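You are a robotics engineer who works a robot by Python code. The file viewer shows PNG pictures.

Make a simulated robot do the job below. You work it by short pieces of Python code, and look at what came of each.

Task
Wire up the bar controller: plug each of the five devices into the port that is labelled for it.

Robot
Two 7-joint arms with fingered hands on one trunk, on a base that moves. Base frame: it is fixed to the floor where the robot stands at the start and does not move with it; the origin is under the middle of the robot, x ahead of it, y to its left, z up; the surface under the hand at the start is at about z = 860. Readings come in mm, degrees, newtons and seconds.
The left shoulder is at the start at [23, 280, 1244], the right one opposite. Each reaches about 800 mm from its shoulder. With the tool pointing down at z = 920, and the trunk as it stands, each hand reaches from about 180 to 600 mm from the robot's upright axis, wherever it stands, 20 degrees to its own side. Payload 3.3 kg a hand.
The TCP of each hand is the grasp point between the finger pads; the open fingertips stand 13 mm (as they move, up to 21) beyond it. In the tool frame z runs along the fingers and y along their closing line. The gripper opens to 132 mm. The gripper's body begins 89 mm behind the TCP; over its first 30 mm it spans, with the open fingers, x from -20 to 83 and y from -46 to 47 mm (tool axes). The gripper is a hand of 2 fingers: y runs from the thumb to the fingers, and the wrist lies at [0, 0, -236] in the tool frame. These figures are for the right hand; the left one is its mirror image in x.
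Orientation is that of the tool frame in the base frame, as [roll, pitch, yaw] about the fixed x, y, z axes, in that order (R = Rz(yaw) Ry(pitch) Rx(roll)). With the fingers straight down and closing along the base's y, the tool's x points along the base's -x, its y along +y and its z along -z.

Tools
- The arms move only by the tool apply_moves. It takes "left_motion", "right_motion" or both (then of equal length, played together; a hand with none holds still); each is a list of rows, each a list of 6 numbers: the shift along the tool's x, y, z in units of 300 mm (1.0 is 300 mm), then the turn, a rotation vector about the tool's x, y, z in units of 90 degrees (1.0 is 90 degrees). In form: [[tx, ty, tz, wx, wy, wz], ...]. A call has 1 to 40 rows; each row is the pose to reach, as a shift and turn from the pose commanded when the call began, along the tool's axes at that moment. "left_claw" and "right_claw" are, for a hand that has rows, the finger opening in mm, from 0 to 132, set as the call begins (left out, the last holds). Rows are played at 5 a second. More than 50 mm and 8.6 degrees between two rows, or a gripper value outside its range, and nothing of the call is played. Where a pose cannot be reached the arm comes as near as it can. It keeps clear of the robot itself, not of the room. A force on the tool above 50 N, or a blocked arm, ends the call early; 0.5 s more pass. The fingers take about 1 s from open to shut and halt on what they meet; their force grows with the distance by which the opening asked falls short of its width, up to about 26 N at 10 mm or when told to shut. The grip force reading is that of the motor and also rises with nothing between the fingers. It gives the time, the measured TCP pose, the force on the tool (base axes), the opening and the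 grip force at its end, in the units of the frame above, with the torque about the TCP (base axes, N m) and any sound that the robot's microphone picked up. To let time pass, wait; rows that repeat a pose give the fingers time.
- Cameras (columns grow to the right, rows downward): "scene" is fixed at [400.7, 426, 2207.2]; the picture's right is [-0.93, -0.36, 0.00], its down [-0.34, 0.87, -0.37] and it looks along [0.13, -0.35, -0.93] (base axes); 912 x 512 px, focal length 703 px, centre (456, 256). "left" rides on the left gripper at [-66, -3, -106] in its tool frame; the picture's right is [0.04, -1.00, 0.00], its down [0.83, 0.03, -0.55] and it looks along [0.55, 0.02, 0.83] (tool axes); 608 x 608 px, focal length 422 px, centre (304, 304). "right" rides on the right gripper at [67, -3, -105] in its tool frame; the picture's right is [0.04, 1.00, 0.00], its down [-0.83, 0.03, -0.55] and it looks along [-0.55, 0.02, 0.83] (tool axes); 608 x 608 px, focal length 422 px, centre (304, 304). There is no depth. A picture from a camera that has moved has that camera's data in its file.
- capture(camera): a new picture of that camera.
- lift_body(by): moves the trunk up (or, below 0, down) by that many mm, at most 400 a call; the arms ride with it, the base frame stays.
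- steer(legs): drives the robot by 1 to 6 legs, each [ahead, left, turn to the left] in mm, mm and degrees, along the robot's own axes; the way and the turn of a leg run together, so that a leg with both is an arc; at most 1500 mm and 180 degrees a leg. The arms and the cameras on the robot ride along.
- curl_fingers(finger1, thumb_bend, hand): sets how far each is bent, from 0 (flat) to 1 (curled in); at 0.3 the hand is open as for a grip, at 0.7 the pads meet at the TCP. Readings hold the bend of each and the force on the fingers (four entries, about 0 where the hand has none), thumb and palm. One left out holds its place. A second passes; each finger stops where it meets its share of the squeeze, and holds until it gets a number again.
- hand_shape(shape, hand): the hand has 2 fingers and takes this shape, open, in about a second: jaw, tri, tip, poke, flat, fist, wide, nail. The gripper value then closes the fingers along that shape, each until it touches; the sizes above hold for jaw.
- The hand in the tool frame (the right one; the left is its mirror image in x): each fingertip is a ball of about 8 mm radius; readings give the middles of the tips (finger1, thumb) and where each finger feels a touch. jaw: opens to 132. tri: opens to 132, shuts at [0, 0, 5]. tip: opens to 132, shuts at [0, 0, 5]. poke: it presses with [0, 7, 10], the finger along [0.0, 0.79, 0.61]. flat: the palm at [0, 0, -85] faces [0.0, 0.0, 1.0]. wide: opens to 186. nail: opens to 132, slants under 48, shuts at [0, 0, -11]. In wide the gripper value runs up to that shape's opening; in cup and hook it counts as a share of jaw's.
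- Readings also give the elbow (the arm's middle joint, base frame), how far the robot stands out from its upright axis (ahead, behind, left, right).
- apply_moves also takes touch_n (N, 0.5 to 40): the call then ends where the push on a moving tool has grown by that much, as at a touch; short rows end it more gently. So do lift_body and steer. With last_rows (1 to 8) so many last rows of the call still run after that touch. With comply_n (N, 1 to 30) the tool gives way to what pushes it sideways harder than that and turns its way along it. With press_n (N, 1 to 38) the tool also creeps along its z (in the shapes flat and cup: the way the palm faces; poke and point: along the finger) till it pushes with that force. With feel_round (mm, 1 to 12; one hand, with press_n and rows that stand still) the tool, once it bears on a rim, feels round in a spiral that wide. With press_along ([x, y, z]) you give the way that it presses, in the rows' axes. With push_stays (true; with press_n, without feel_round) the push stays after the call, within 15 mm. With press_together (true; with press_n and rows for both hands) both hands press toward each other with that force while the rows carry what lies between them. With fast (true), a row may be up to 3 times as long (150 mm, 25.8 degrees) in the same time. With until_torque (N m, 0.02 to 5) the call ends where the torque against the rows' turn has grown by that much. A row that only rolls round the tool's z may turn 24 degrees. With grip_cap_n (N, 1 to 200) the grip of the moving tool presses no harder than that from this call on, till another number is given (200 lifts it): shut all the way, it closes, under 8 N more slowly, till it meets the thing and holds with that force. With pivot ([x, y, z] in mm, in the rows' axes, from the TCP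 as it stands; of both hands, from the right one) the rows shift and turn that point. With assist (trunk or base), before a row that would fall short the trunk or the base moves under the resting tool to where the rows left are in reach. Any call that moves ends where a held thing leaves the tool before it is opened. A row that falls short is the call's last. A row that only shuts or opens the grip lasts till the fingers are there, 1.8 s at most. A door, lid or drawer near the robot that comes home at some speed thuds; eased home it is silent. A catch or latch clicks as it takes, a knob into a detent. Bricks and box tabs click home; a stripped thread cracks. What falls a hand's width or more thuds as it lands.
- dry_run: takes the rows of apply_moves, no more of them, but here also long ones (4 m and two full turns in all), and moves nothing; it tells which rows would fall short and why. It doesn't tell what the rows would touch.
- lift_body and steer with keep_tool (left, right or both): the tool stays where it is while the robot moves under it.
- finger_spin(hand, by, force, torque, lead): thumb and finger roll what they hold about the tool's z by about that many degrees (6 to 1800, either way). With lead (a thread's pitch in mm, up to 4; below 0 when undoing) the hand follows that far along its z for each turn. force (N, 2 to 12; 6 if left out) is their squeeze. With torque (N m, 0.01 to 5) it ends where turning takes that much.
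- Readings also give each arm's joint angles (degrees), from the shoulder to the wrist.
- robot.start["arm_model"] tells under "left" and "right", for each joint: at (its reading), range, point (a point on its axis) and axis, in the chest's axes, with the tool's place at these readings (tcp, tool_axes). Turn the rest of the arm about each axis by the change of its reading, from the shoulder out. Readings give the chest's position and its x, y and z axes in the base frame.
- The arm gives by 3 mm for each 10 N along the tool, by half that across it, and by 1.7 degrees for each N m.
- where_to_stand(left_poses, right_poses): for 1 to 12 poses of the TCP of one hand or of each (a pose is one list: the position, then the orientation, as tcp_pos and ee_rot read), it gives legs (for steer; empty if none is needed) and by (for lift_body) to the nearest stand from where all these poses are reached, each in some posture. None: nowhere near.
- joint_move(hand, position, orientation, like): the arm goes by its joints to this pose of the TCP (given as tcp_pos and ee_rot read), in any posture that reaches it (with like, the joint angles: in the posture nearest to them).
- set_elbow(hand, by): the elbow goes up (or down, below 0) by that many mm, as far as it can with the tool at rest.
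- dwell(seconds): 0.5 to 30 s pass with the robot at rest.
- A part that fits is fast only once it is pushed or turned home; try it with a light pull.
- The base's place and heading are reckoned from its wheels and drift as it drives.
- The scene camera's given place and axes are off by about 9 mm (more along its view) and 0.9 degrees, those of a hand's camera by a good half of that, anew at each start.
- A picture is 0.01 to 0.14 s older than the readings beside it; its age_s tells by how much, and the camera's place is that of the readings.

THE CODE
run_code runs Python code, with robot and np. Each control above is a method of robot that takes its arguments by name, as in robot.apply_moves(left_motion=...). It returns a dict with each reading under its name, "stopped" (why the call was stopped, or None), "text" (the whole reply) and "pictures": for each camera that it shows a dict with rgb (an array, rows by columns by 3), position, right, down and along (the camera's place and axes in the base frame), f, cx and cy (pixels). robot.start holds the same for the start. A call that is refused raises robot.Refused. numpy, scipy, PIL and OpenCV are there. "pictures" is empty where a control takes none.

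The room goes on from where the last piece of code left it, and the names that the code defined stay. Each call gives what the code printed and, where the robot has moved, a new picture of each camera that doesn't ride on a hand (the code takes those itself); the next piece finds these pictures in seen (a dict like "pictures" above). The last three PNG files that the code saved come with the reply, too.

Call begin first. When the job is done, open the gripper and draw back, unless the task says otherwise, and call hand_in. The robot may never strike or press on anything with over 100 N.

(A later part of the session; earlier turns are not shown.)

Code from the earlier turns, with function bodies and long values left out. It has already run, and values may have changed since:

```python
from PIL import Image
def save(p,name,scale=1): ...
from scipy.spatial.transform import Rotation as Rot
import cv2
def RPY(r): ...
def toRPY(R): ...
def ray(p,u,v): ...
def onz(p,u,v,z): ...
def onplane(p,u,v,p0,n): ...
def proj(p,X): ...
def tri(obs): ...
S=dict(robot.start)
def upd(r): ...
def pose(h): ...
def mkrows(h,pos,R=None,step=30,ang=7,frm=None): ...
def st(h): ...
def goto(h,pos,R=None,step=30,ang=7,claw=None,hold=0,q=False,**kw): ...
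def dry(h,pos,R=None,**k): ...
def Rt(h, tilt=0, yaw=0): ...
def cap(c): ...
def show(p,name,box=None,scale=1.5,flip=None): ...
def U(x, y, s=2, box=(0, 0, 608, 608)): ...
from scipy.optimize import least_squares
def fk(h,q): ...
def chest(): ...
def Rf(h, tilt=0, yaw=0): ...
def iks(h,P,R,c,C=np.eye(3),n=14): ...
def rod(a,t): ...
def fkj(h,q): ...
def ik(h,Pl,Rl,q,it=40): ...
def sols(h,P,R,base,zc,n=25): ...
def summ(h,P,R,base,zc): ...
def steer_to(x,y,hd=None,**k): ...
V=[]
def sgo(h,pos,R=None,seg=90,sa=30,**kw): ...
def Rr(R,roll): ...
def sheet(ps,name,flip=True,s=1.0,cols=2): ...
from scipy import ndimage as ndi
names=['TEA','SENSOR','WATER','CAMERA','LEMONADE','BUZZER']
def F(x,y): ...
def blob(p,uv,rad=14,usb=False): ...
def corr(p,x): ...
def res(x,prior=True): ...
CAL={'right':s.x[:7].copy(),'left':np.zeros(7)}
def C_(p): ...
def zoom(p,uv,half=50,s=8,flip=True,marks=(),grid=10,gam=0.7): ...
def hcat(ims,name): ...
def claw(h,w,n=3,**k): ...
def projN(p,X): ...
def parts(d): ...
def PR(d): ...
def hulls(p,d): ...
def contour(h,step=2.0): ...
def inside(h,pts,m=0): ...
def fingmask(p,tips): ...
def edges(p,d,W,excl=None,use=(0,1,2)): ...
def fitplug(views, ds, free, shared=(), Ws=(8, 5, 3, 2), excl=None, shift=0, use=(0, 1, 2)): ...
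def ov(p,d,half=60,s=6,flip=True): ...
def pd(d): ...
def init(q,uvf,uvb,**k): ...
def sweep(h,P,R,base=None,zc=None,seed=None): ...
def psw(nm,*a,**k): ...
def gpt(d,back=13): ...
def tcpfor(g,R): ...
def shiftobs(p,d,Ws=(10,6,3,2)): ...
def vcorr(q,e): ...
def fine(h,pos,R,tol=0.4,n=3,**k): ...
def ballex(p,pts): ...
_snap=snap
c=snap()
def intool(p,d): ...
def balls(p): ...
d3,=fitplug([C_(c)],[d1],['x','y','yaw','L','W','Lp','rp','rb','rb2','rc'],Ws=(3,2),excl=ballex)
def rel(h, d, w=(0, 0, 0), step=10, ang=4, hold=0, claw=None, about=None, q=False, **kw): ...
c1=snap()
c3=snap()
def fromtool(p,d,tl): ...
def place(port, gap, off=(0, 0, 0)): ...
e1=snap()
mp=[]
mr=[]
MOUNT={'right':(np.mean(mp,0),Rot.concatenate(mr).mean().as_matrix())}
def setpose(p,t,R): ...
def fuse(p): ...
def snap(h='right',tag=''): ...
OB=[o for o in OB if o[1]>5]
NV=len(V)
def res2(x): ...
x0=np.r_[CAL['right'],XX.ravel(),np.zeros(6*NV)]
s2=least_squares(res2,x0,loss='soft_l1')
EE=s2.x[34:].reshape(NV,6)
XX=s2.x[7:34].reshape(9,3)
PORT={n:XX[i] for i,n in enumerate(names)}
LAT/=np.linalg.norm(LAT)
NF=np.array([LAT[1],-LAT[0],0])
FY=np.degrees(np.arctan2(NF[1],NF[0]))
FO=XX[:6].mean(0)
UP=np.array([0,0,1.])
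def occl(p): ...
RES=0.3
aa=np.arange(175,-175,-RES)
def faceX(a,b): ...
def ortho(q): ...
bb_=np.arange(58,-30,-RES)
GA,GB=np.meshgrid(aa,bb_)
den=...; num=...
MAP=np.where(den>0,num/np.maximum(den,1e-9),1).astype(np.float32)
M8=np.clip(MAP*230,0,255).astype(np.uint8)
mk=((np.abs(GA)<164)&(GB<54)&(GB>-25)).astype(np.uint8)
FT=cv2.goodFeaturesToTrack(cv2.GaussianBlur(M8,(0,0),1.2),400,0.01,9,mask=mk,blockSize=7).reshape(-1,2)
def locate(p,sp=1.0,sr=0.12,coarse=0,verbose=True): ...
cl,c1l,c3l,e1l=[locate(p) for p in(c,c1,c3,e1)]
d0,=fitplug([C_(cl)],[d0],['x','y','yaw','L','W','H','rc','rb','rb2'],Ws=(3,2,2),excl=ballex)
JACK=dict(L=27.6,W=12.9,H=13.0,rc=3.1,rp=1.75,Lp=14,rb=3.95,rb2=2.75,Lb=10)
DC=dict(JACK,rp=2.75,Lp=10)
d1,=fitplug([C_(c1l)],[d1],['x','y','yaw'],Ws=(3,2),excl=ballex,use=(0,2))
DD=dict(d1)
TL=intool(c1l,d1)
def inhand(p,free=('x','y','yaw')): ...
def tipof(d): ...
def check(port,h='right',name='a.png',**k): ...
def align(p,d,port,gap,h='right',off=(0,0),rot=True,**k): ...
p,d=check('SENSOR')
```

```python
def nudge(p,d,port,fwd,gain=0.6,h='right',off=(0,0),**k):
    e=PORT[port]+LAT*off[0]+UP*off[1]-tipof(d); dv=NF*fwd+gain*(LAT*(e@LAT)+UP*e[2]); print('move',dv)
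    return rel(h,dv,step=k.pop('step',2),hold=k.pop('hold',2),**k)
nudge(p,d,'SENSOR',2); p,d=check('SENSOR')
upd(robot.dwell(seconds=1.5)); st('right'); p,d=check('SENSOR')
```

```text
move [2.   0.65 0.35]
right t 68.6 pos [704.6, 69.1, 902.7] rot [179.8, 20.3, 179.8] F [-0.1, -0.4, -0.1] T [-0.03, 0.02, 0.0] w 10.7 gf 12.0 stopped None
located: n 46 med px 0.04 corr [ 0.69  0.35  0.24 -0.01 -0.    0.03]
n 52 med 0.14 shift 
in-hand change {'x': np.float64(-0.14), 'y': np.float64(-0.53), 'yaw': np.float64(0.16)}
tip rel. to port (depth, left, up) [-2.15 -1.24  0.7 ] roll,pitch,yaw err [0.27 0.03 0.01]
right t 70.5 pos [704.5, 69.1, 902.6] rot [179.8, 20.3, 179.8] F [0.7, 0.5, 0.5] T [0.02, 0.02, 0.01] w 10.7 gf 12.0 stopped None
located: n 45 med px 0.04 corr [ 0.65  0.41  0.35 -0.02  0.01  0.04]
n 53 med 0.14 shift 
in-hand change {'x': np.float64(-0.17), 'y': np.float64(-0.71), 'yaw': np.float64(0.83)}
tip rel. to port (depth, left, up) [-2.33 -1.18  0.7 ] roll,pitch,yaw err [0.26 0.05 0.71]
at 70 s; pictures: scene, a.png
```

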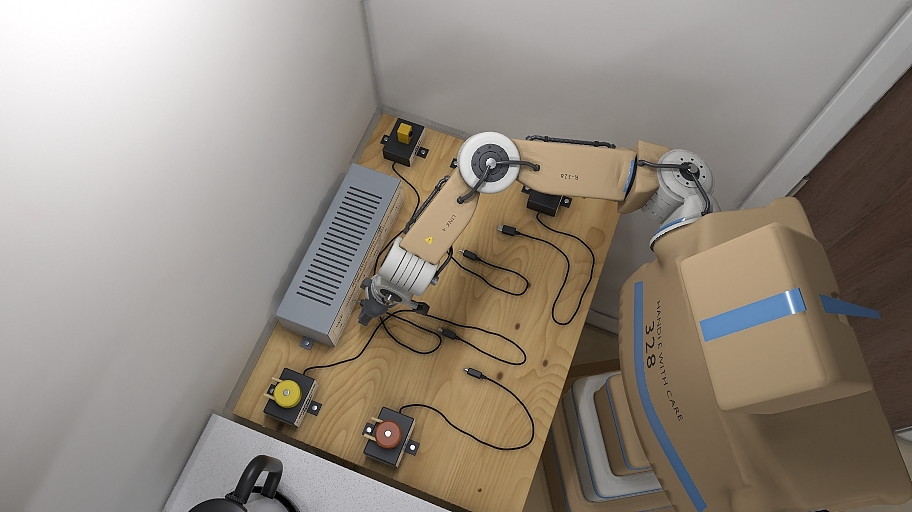

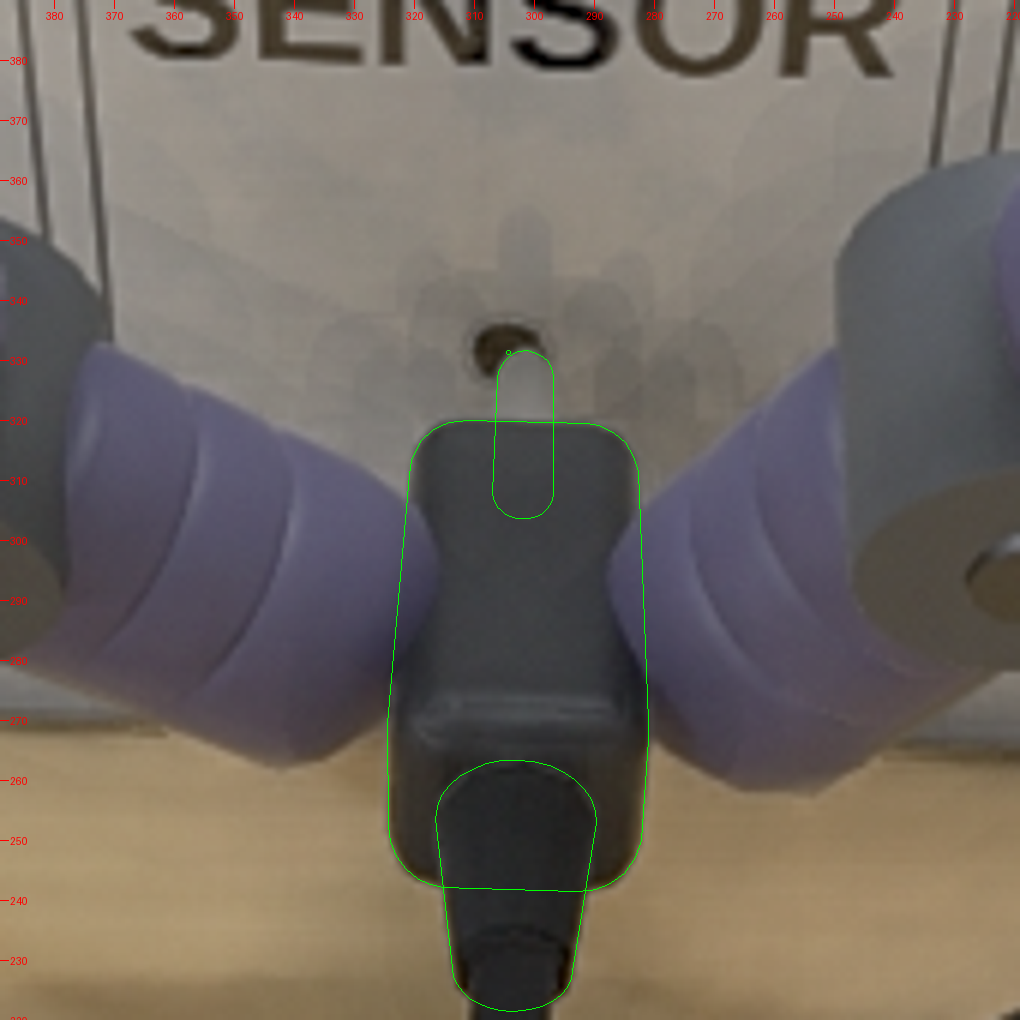

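```python
def err(d,port): e=tipof(d)-PORT[port]; return np.array([e@NF,e@LAT,e[2]])
for i in range(4):
    e=err(d,'SENSOR')
    if np.hypot(e[1],e[2])<0.5: break
    nudge(p,d,'SENSOR',0,gain=0.7); p,d=check('SENSOR')
```

```text
move [ 0.    0.83 -0.49]
right t 71.1 pos [706.5, 69.6, 901.7] rot [179.8, 20.3, 179.8] F [-0.5, -0.5, -0.6] T [0.0, -0.01, 0.0] w 10.7 gf 11.6 stopped None
located: n 43 med px 0.05 corr [-0.72  0.6   0.84  0.01 -0.01  0.01]
n 53 med 0.13 shift 
in-hand change {'x': np.float64(-0.18), 'y': np.float64(-0.69), 'yaw': np.float64(0.89)}
tip rel. to port (depth, left, up) [-1.84 -0.27 -0.45] roll,pitch,yaw err [0.24 0.06 0.75]
move [0.   0.19 0.32]
right t 71.9 pos [706.5, 69.6, 901.7] rot [179.8, 20.3, 179.8] F [0.4, 0.1, 0.2] T [0.03, 0.0, -0.03] w 10.7 gf 11.5 stopped None
located: n 43 med px 0.06 corr [-0.69  0.57  0.83  0.01 -0.01  0.01]
n 53 med 0.15 shift 
in-hand change {'x': np.float64(-0.2), 'y': np.float64(-0.66), 'yaw': np.float64(0.76)}
tip rel. to port (depth, left, up) [-1.82 -0.3  -0.4 ] roll,pitch,yaw err [0.25 0.06 0.63]
move [0.   0.21 0.28]
right t 72.6 pos [706.5, 69.5, 901.7] rot [179.8, 20.3, 179.8] F [0.0, 0.8, 0.1] T [0.02, -0.03, 0.03] w 10.7 gf 11.7 stopped None
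located: n 43 med px 0.05 corr [-0.67  0.6   0.83  0.01 -0.01  0.02]
n 53 med 0.13 shift 
in-hand change {'x': np.float64(-0.2), 'y': np.float64(-0.65), 'yaw': np.float64(0.78)}
tip rel. to port (depth, left, up) [-1.81 -0.31 -0.41] roll,pitch,yaw err [0.25 0.06 0.65]
move [0.   0.21 0.28]
right t 73.3 pos [704.7, 69.9, 903.6] rot [179.8, 20.3, 179.8] F [0.5, 0.3, 0.3] T [-0.03, 0.01, -0.03] w 10.7 gf 12.0 stopped None
located: n 45 med px 0.05 corr [ 0.56  0.11 -0.38 -0.05 -0.02  0.02]
n 53 med 0.13 shift 
in-hand change {'x': np.float64(-0.16), 'y': np.float64(-0.65), 'yaw': np.float64(0.8)}
tip rel. to port (depth, left, up) [-2.18  0.35  0.44] roll,pitch,yaw err [0.26 0.05 0.67]
at 73 s; pictures: scene, a.png
```

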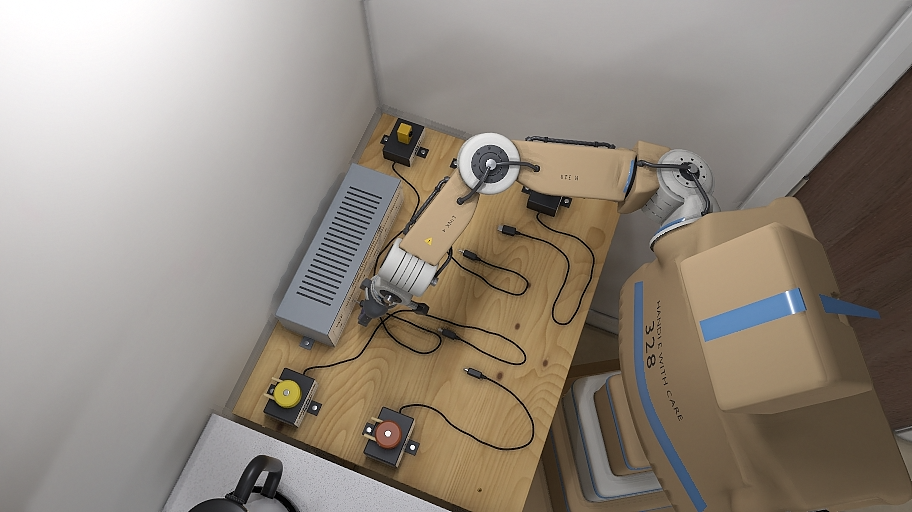

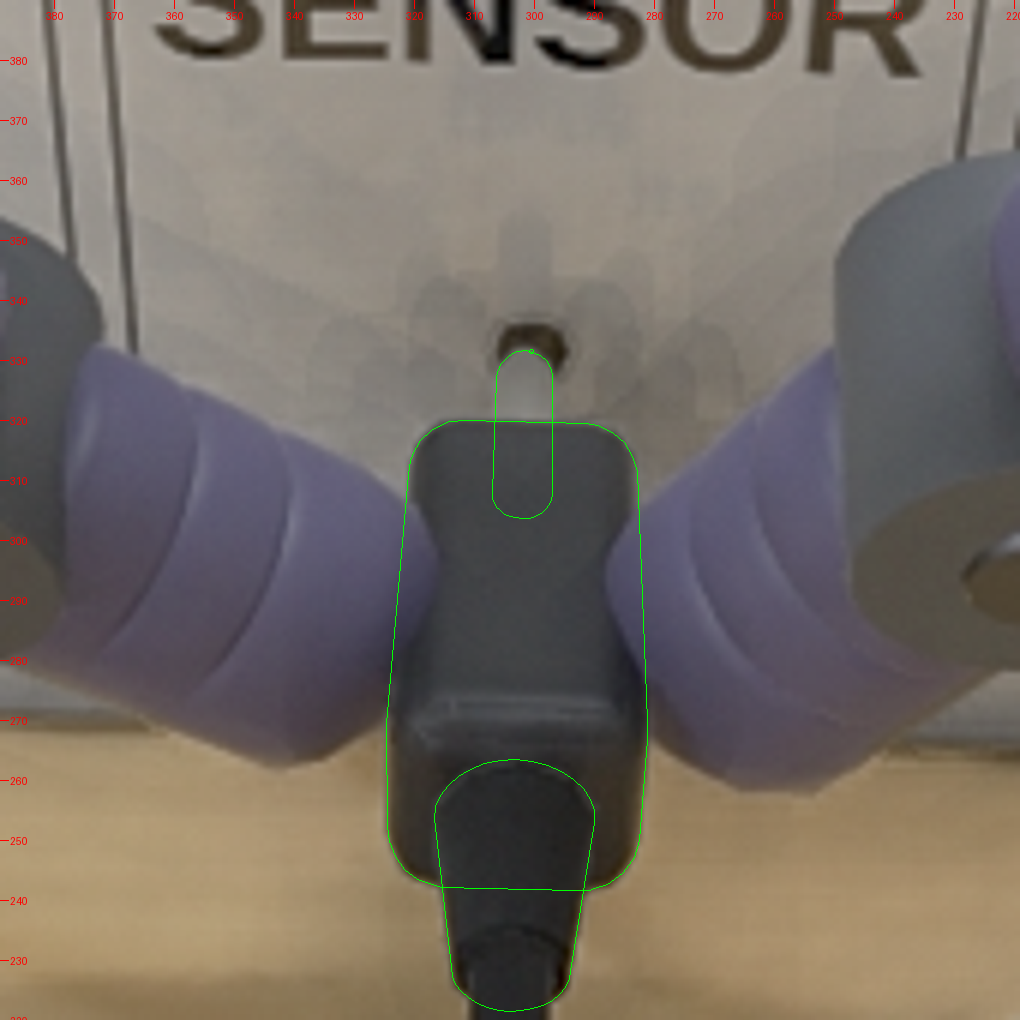

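```python
r=nudge(p,d,'SENSOR',7,gain=0.5,step=0.7,touch_n=4); print(S['right_finger forces'],[l for l in r['text'].split('\n') if 'sound' in l.lower()]); p,d=check('SENSOR')
```

```text
move [ 7.   -0.2  -0.22]
right t 76.2 pos [711.2, 70.3, 903.0] rot [179.9, 20.3, 179.8] F [-3.4, 0.9, -0.6] T [0.01, 0.03, 0.0] w 10.7 gf 26.0 stopped None
[22.5, 0.1, 0.0, 0.0, 22.7, 0.0] []
located: n 26 med px 0.04 corr [ 1.2   0.38  0.82 -0.02  0.    0.04]
n 53 med 0.5 shift 
in-hand change {'x': np.float64(-0.5), 'y': np.float64(-0.28), 'yaw': np.float64(-0.01)}
tip rel. to port (depth, left, up) [ 4.63 -0.02  0.86] roll,pitch,yaw err [ 0.24  0.05 -0.17]
at 76 s; pictures: scene, a.png
```

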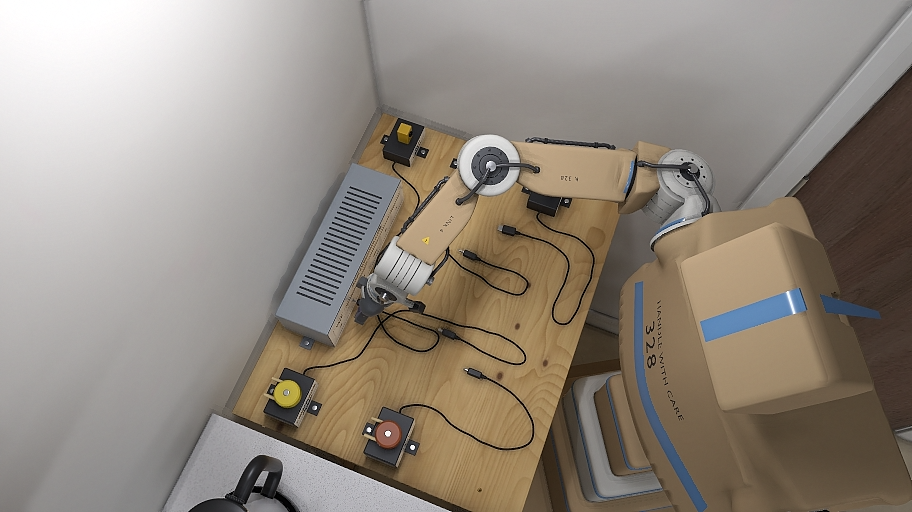

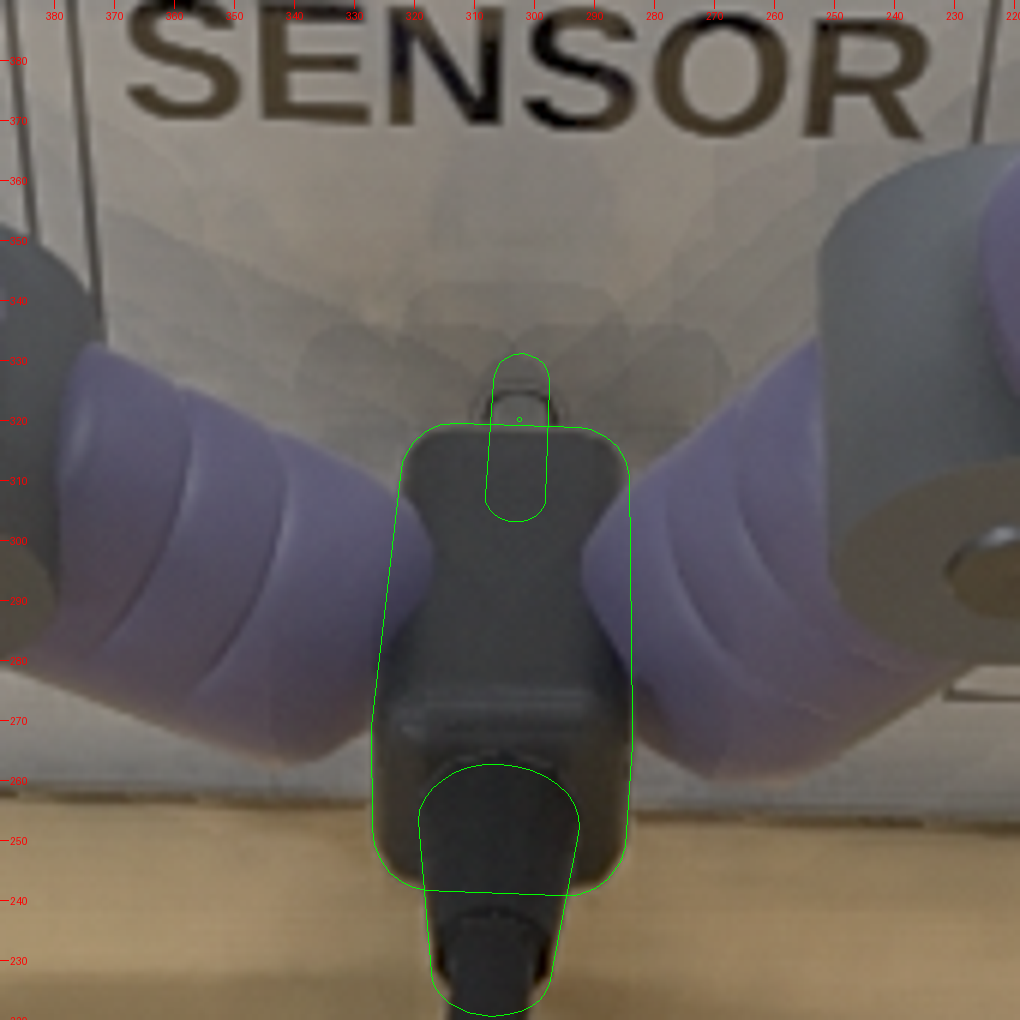

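```python
def sounds(r): return [l for l in r['text'].split('\n') if any(w in l.lower() for w in('sound','click','heard','thud'))]
r=rel('right',NF*5+[0,0,-0.8],step=0.7,hold=2,touch_n=12); print(S['right_finger forces'],sounds(r)); p,d=check('SENSOR')
```

```text
right t 78.4 pos [715.8, 71.3, 902.1] rot [179.9, 20.2, 179.8] F [-6.7, -1.1, -0.2] T [0.01, 0.01, 0.0] w 10.7 gf 25.7 stopped None
[22.3, 0.0, 0.0, 0.0, 23.2, 0.1] []
located: n 22 med px 0.06 corr [-0.1   0.61  0.72 -0.02  0.01  0.03]
n 52 med 0.3 shift 
in-hand change {'x': np.float64(-0.54), 'y': np.float64(-0.39), 'yaw': np.float64(-0.38)}
tip rel. to port (depth, left, up) [8.5  0.07 0.4 ] roll,pitch,yaw err [ 0.19  0.16 -0.55]
at 78 s; pictures: scene, a.png
```

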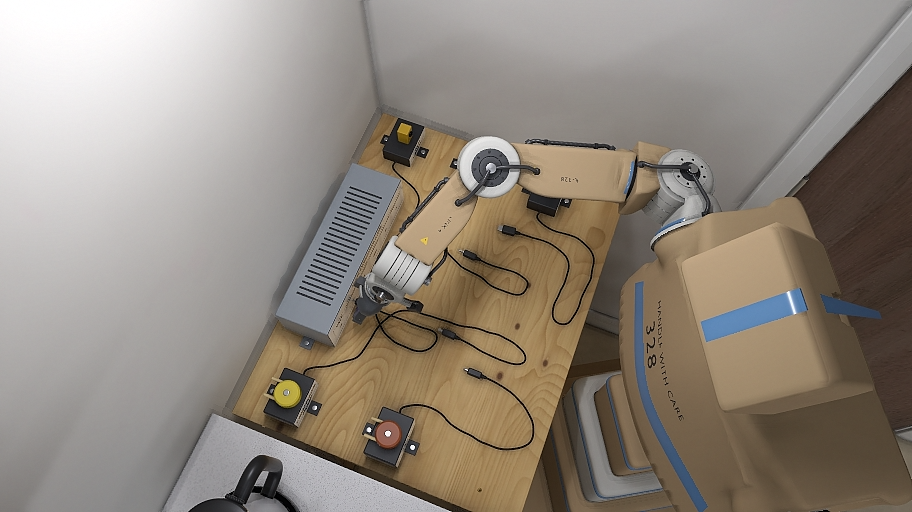

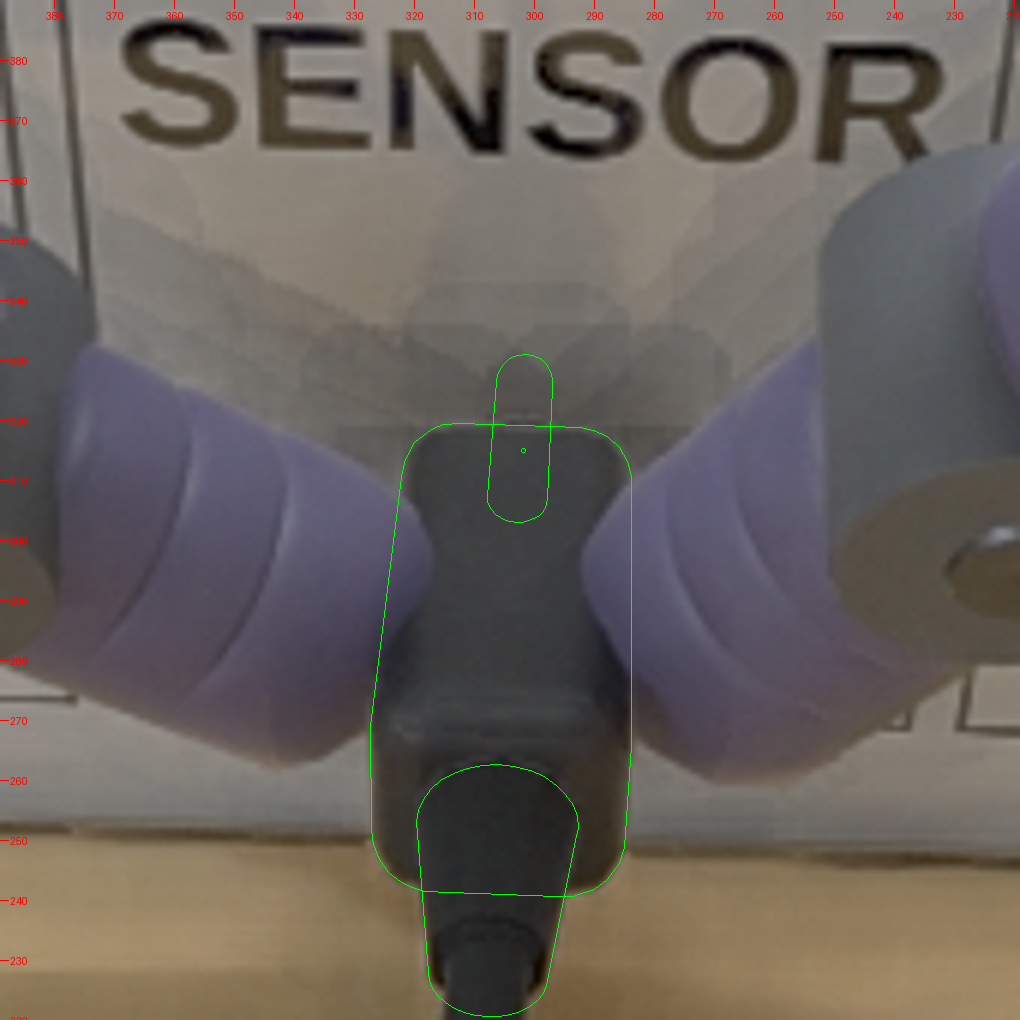

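```python
def push(port,amt,h='right',lim=10,dz=0,dy=0):
    r=rel(h,NF*amt+UP*dz+LAT*dy,step=0.7,hold=3,touch_n=lim); print(S[h+'_finger forces'],sounds(r),[k for k in r if k not in robot.start]); return check(port,h)
p,d=push('SENSOR',4,dz=-0.3)
p,d=push('SENSOR',3)
```

```text
right t 80.4 pos [718.4, 70.0, 902.2] rot [-179.8, 20.0, 179.9] F [-10.8, -2.5, 0.3] T [-0.01, 0.02, -0.03] w 10.9 gf 26.2 stopped None
[22.5, 0.1, 0.0, 0.0, 24.9, 0.0] [] ['left_mean force', 'right_mean force', 'right_touch', "right joints allow a turn about the tool's z of"]
locate failed 5
n 46 med 0.13 shift 
in-hand change {'x': np.float64(-0.71), 'y': np.float64(-0.69), 'yaw': np.float64(-1.28)}
tip rel. to port (depth, left, up) [11.56 -1.07 -1.03] roll,pitch,yaw err [ 0.02  0.31 -1.44]
right t 82.2 pos [720.7, 71.9, 901.8] rot [-179.8, 20.0, 179.8] F [-8.8, -2.8, -0.5] T [-0.03, 0.03, -0.03] w 10.9 gf 26.0 stopped None
[22.4, 0.1, 0.0, 0.0, 25.1, 0.1] ['heard: snap'] ['left_mean force', 'right_mean force', 'right_touch', "right joints allow a turn about the tool's z of", 'heard']
located: n 9 med px 0.06 corr [-0.06 -0.    0.7   0.04 -0.02 -0.03]
n 48 med 0.2 shift 
in-hand change {'x': np.float64(-0.49), 'y': np.float64(-0.68), 'yaw': np.float64(-1.15)}
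tip rel. to port (depth, left, up) [13.84 -0.05 -0.49] roll,pitch,yaw err [ 0.07  0.26 -1.43]
at 82 s; pictures: scene, a.png
```

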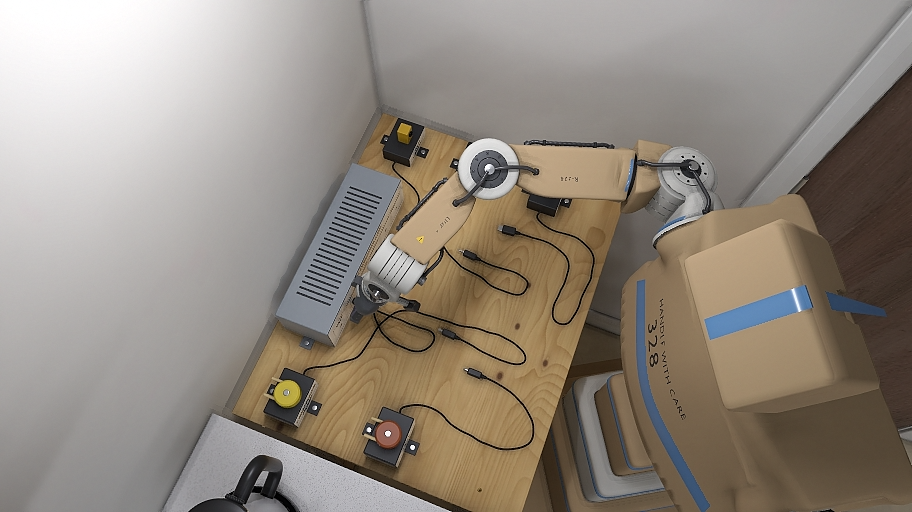

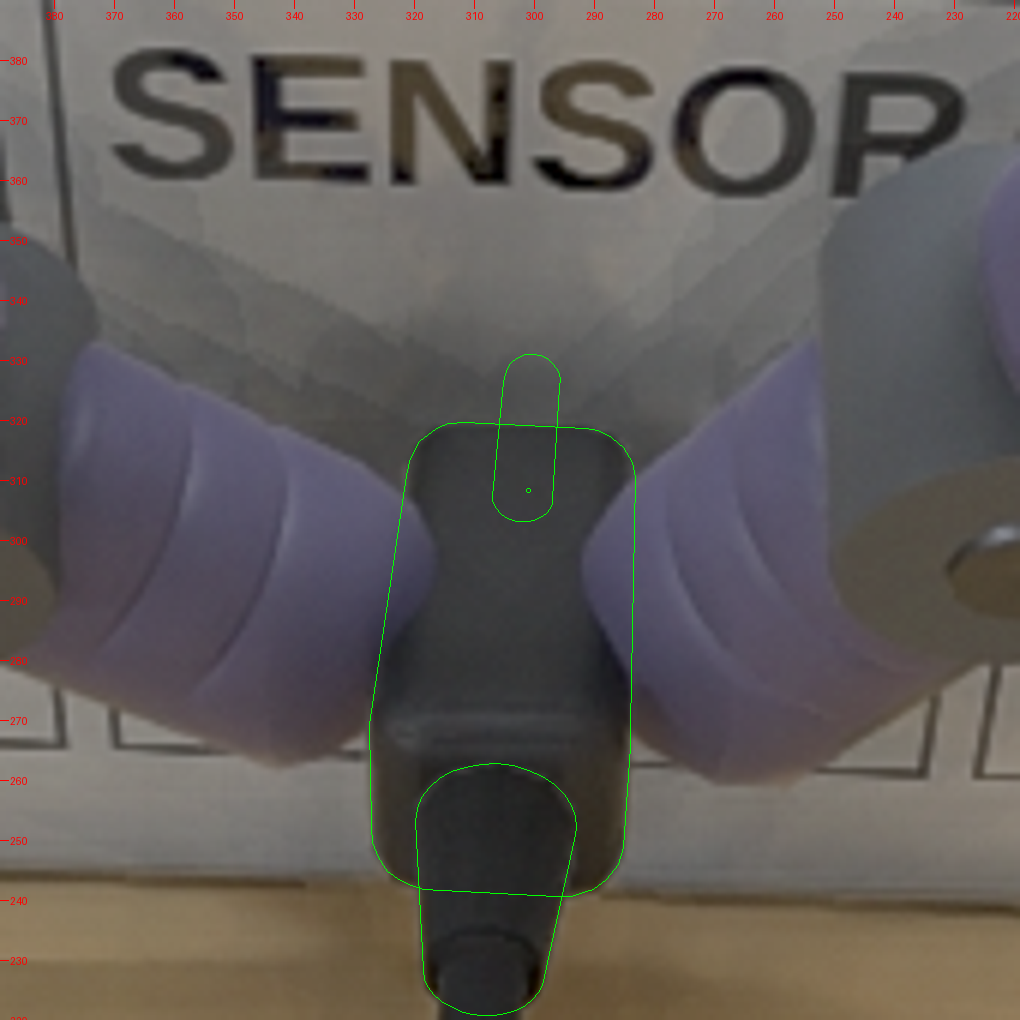

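```python
p,d=push('SENSOR',1.5,dy=-0.4,lim=7); print(S['right_mean force'],S['robot x, y, heading'])
rel('right',-NF*2.5,step=1,hold=2)
claw('right',24,n=4)
rel('right',[-12,0,30],step=8,hold=1)
def topview(name='a.png'):
    p=locate(snap()); show(p,name,flip=True); return p
p=topview()
dfin=dict(JACK,x=PORT['SENSOR'][0],y=PORT['SENSOR'][1],z=PORT['SENSOR'][2],roll=0,pitch=0,yaw=FY)
d2,=fitplug([C_(p)],[dfin],['x','y'],Ws=(4,2),excl=ballex,use=(0,2)); print('gap',PORT['SENSOR'][0]-d2['x'],d2['y']-dfin['y'])
ov(C_(p),dfin,70,6).save('b.png')
```

```text
right t 83.6 pos [721.0, 72.3, 901.2] rot [180.0, 19.9, 179.7] F [-10.7, -1.7, 1.0] T [-0.01, 0.02, -0.02] w 10.9 gf 26.5 stopped None
[22.8, 0.0, 0.0, 0.2, 25.0, 0.1] [] ['left_mean force', 'right_mean force', 'right_touch', "right joints allow a turn about the tool's z of"]
located: n 13 med px 0.04 corr [ 0.64  0.03  1.02 -0.02 -0.    0.04]
n 52 med 0.17 shift 
in-hand change {'x': np.float64(-0.53), 'y': np.float64(-0.55), 'yaw': np.float64(-0.77)}
tip rel. to port (depth, left, up) [14.78 -0.05 -0.85] roll,pitch,yaw err [ 0.12  0.37 -1.04]
[-10.66, -1.73, 1.59] [94.1, 46.7, 30.2]
right t 84.7 pos [720.7, 72.3, 901.4] rot [180.0, 20.0, 179.8] F [-6.2, -0.6, -0.1] T [-0.02, 0.0, 0.0] w 10.9 gf 25.3 stopped None
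claw 24 22.7 [[0.0, 20.1, 5.1], [-0.1, -19.4, 4.7]] [0.63, 0.63] gf 0.1 [0.0, 0.1, 0.0, 0.0, 0.0, 0.0] None
right t 88.5 pos [712.4, 71.4, 931.7] rot [179.9, 20.3, 179.8] F [0.0, -0.2, 0.1] T [0.0, -0.01, 0.0] w 22.6 gf 0.1 stopped None
located: n 32 med px 0.06 corr [-0.61  0.51  0.9   0.05 -0.28  0.02]
n 95 med 0.25 shift 
gap -0.03067422017750232 0.1904670529328456
at 89 s; pictures: scene, a.png, b.png
```

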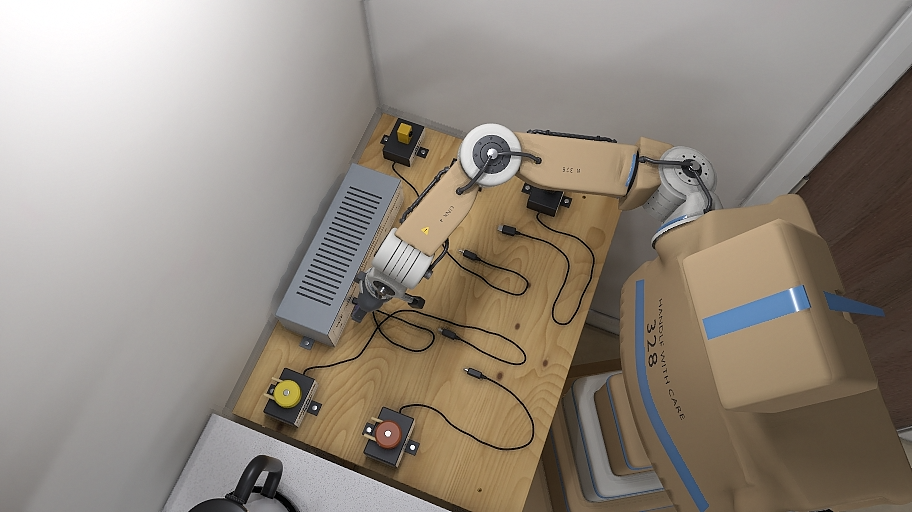

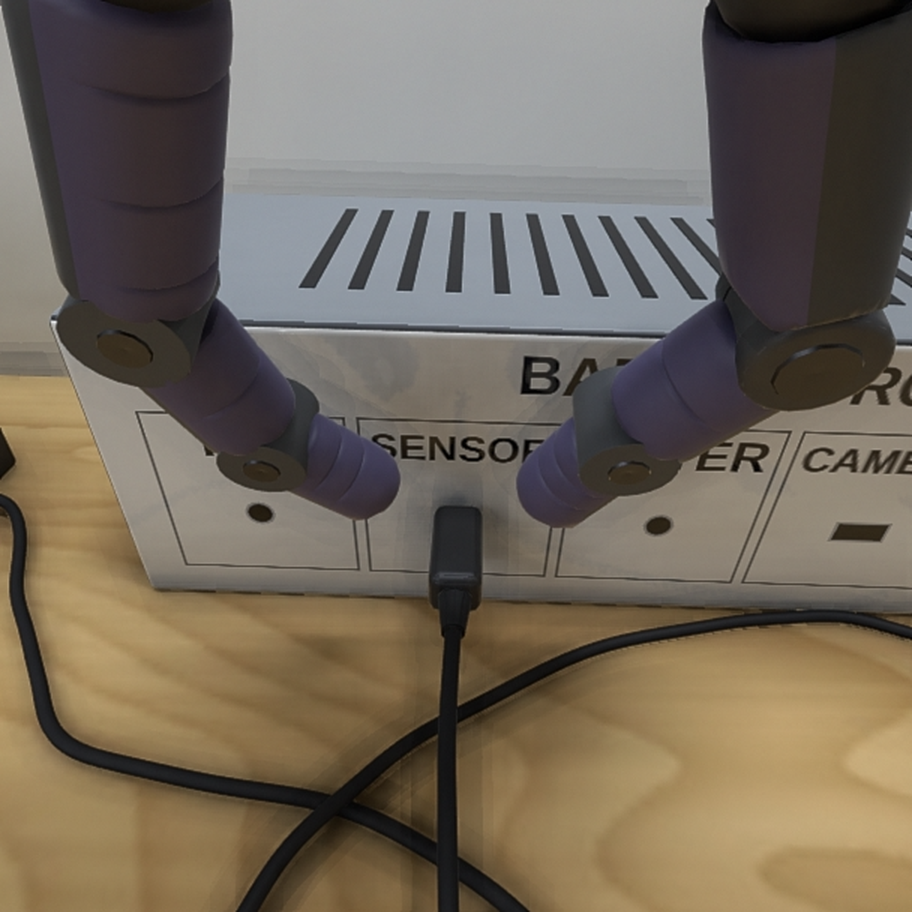

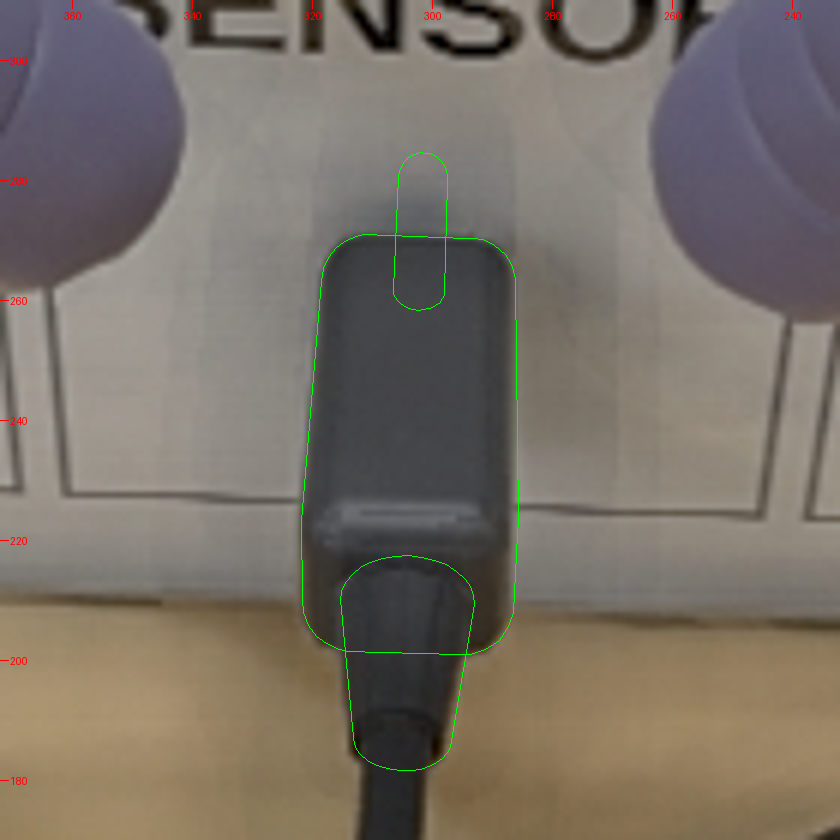

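```python
print(S['chest position'],S['chest axes'],S['trunk travel left (down, up)'])
sgo('right',[640,90,965],Rt('right',20,0))
dT=dict(DC,x=479,y=113,z=866.4,roll=0,pitch=0,yaw=-8)
R=Rt('right',22,dT['yaw'])
sgo('right',tcpfor(gpt(dT,14.5)+[0,0,65],R),R,seg=70)
a=locate(snap()); show(a,'a.png',flip=True); ov(C_(a),dT,80,5).save('b.png')
```

```text
[101.2, 48.8, 1249.9] [[0.8619, 0.5069, -0.0173], [-0.5069, 0.862, -0.0001], [0.0149, 0.0088, 0.9999]] [-532.0, 229.0]
right [637.1, 92.5, 968.2] [179.9, 20.3, 179.9] elbow [526.7, -104.3, 1321.3] q [107.0, 18.1, -115.9, 90.6, -73.2, -4.8, 102.0]
right [465.1, 116.3, 937.9] [-179.9, 22.2, 172.0] elbow [457.0, 5.7, 1339.4] q [112.0, -7.9, -120.0, 112.2, -72.3, -1.5, 154.5]
located: n 163 med px 0.05 corr [ 0.06 -0.17  0.27 -0.18 -0.02  0.08]
at 92 s; pictures: scene, a.png, b.png
```

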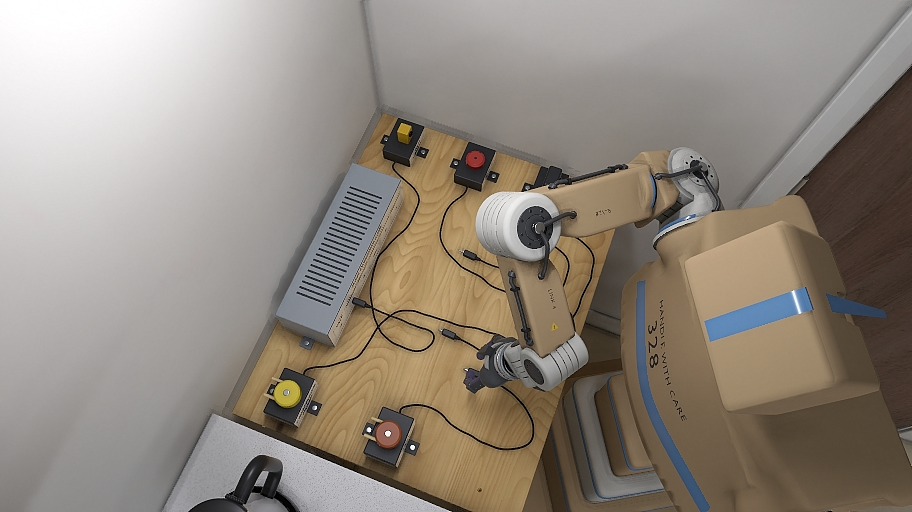

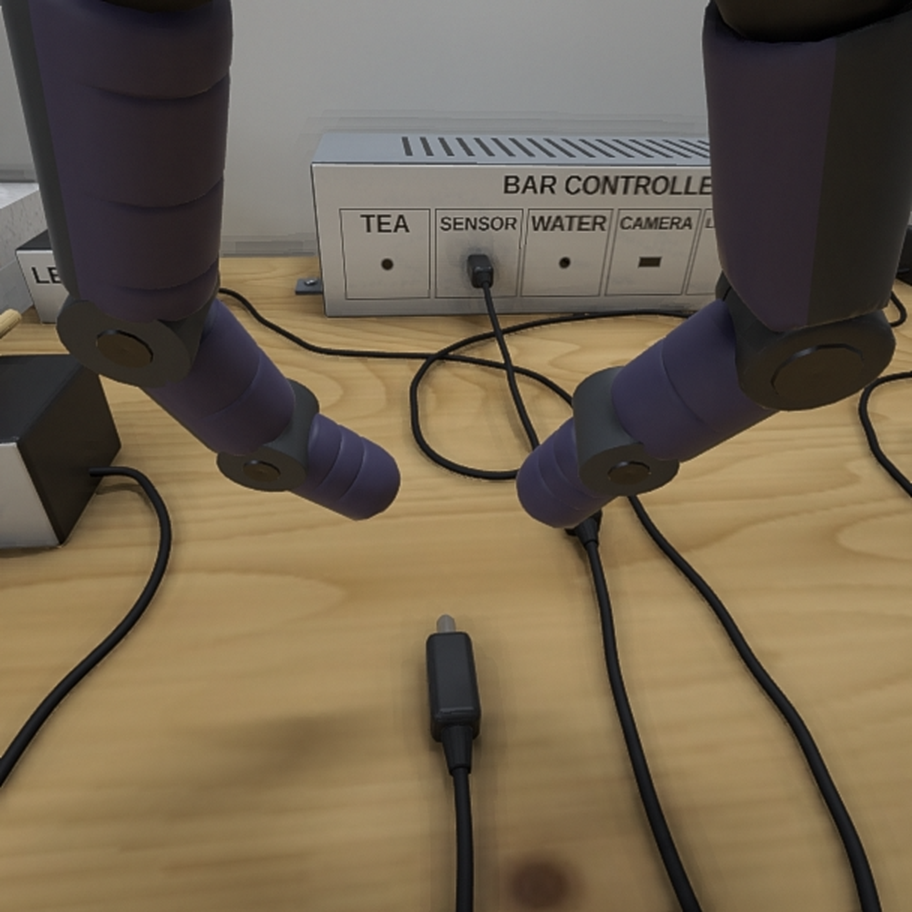

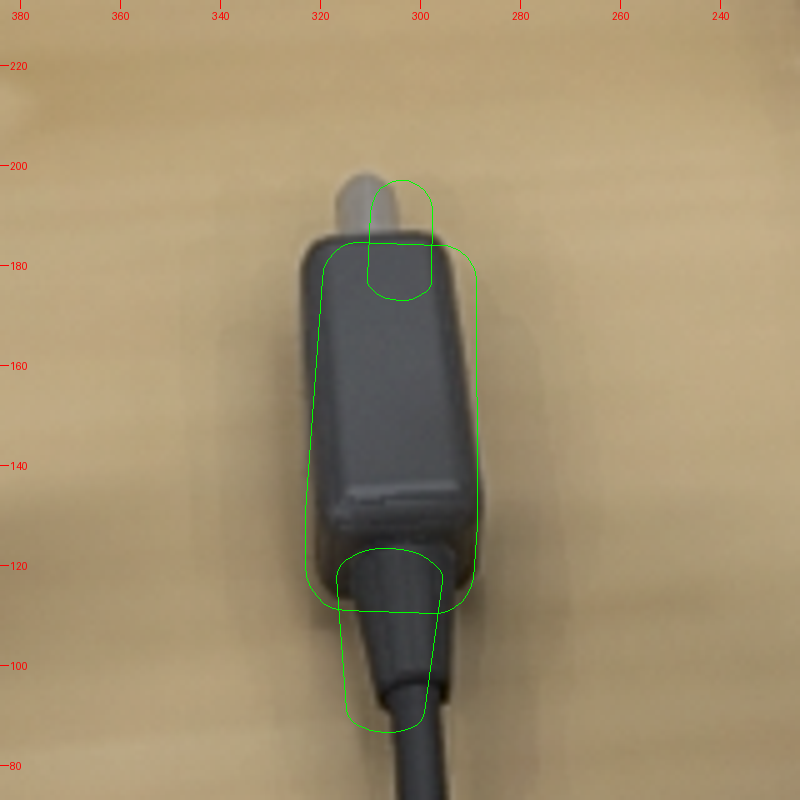

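```python
dT,=fitplug([C_(a)],[dT],['x','y','yaw'],Ws=(10,6,3),use=(0,2)); pd(dT)
def over(p,d,tilt,height,back=14.5,side=-1.0,h='right',**k):
    # from located view p, move so the tip centres are `height` above the plug's axis
    R=Rt(h,tilt,d['yaw']); o,Rp=PR(d); tgt=tcpfor(o-Rp[:,0]*back+Rp[:,1]*side+[0,0,height],R)
    w=Rot.from_matrix(R@p['R'].T).as_rotvec(degrees=True); print('move',tgt-p['tcp'],w)
    return rel(h,tgt-p['tcp'],w,**k)
over(a,dT,22,22,hold=2)
b=locate(snap()); dT,=fitplug([C_(b)],[dT],['x','y','yaw'],Ws=(6,3),use=(0,2),excl=ballex); pd(dT)
dT2,=fitplug([C_(a),C_(b)],[dT],['x','y','z','yaw','L','W','H','rc','Lp','rp'],Ws=(3,2,2),excl=ballex); pd(dT2)
hcat([ov(C_(a),dT2,65,6),ov(C_(b),dT2,65,6)],'a.png')
```

```text
n 101 med 0.3 shift 
{'L': 27.6, 'W': 12.9, 'H': 13.0, 'rc': 3.1, 'rp': 2.75, 'Lp': 10.0, 'rb': 3.95, 'rb2': 2.75, 'Lb': 10.0, 'x': 480.34, 'y': 114.91, 'z': 866.4, 'roll': 0.0, 'pitch': 0.0, 'yaw': -2.11}
move [ -1.74  -0.75 -45.44] [0.26 0.22 5.94]
right t 93.8 pos [462.3, 111.8, 889.7] rot [179.7, 21.6, 177.8] F [-0.6, -0.1, 0.0] T [0.0, 0.0, 0.0] w 22.6 gf 0.1 stopped None
located: n 112 med px 0.06 corr [ 0.55 -0.07  1.02  0.02 -0.02  0.01]
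n 101 med 0.28 shift 
{'L': 27.6, 'W': 12.9, 'H': 13.0, 'rc': 3.1, 'rp': 2.75, 'Lp': 10.0, 'rb': 3.95, 'rb2': 2.75, 'Lb': 10.0, 'x': 479.73, 'y': 114.41, 'z': 866.4, 'roll': 0.0, 'pitch': 0.0, 'yaw': -1.54}
n 230 med 0.32 shift 
{'L': 29.44, 'W': 13.24, 'H': 14.06, 'rc': 3.79, 'rp': 2.34, 'Lp': 9.07, 'rb': 3.95, 'rb2': 2.75, 'Lb': 10.0, 'x': 484.57, 'y': 114.6, 'z': 862.37, 'roll': 0.0, 'pitch': 0.0, 'yaw': -1.22}
at 94 s; pictures: scene, a.png
```

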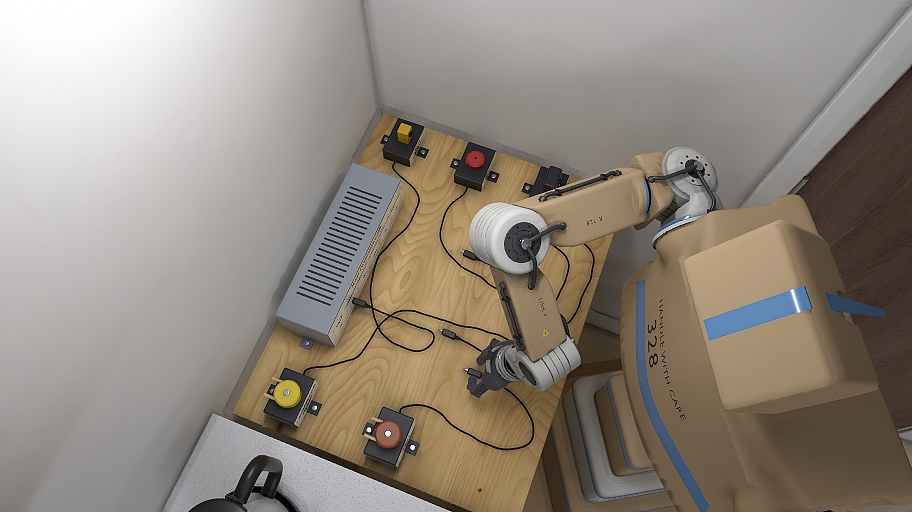

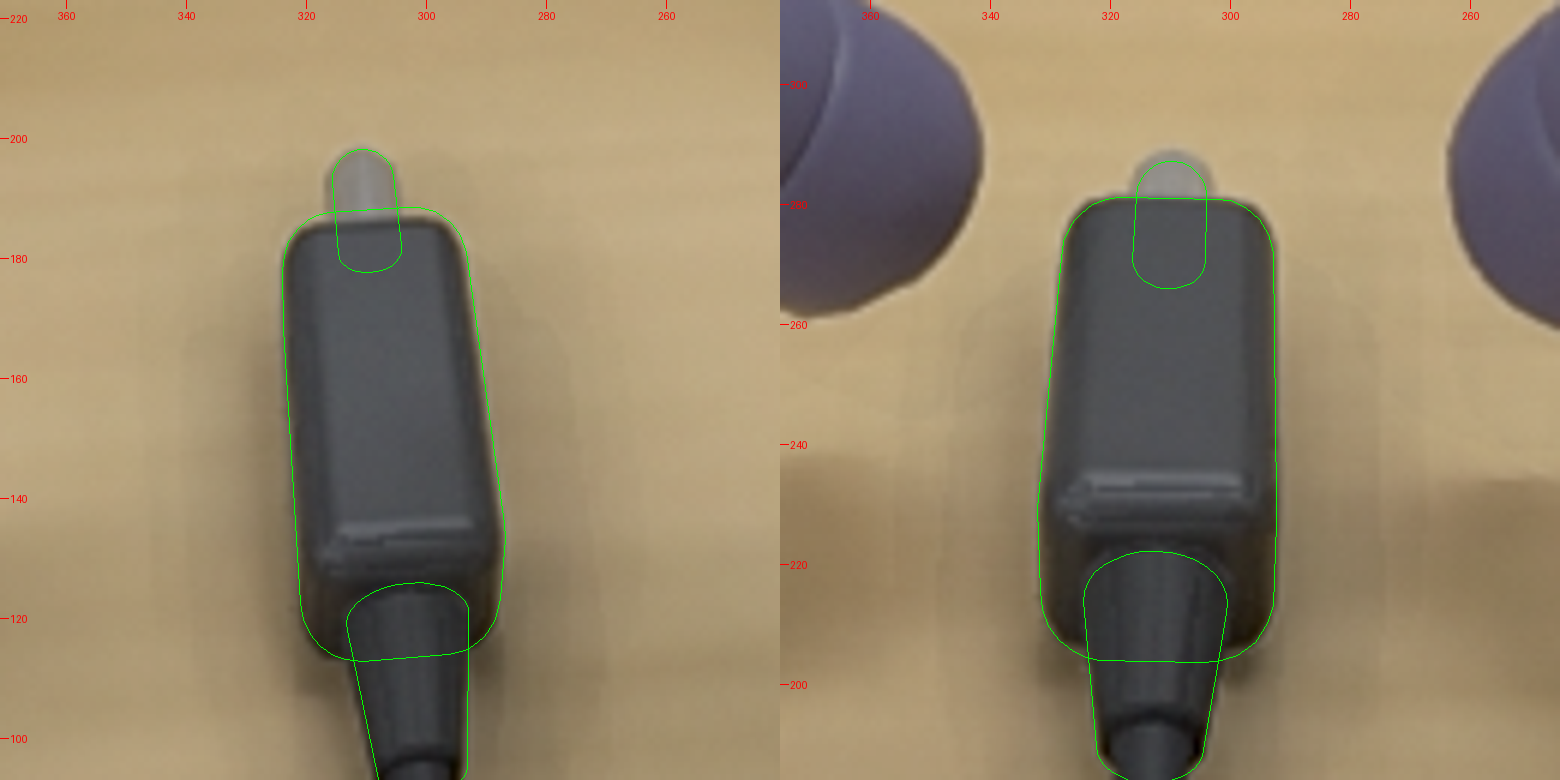

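```python
def down(p,d,tilt,**k):
    over(p,d,tilt,-1,step=1.3,touch_n=3,**k); c=locate(snap())
    d,=fitplug([C_(c)],[d],['x','y','yaw'],Ws=(6,3,2),use=(0,2),excl=ballex); pd(d)
    e=PR(d)[1].T@(balls(c)-PR(d)[0]); print('tips rel. to plug front',e,'ball bottom',balls(c)[2]-8,S['right_finger forces']); return c,d,e
c,dT,e=down(b,dT,22); ov(C_(c),dT,80,6).save('a.png')
```

```text
move [  0.73   1.93 -20.88] [-0.25 -0.32  0.53]
right t 97.2 pos [462.6, 116.3, 875.4] rot [-179.9, 21.9, 178.3] F [1.0, -0.7, 1.0] T [-0.03, -0.03, 0.02] w 22.7 gf 0.1 stopped stopped in row 14 (right hand): the force on the tool changed by as much as was asked; the commanded pose now lies on the row's line, as far along as the tool got
located: n 104 med px 0.05 corr [ 0.2  -0.28 -0.05  0.01  0.   -0.02]
n 101 med 0.23 shift 
{'L': 27.6, 'W': 12.9, 'H': 13.0, 'rc': 3.1, 'rp': 2.75, 'Lp': 10.0, 'rb': 3.95, 'rb2': 2.75, 'Lb': 10.0, 'x': 480.19, 'y': 114.64, 'z': 866.4, 'roll': 0.0, 'pitch': 0.0, 'yaw': -1.36}
tips rel. to plug front [-15.5    1.04   4.72] ball bottom 863.1205374867709 [0.2, 0.0, 0.0, 0.0, 1.1, 0.0]
at 97 s; pictures: scene, a.png
```

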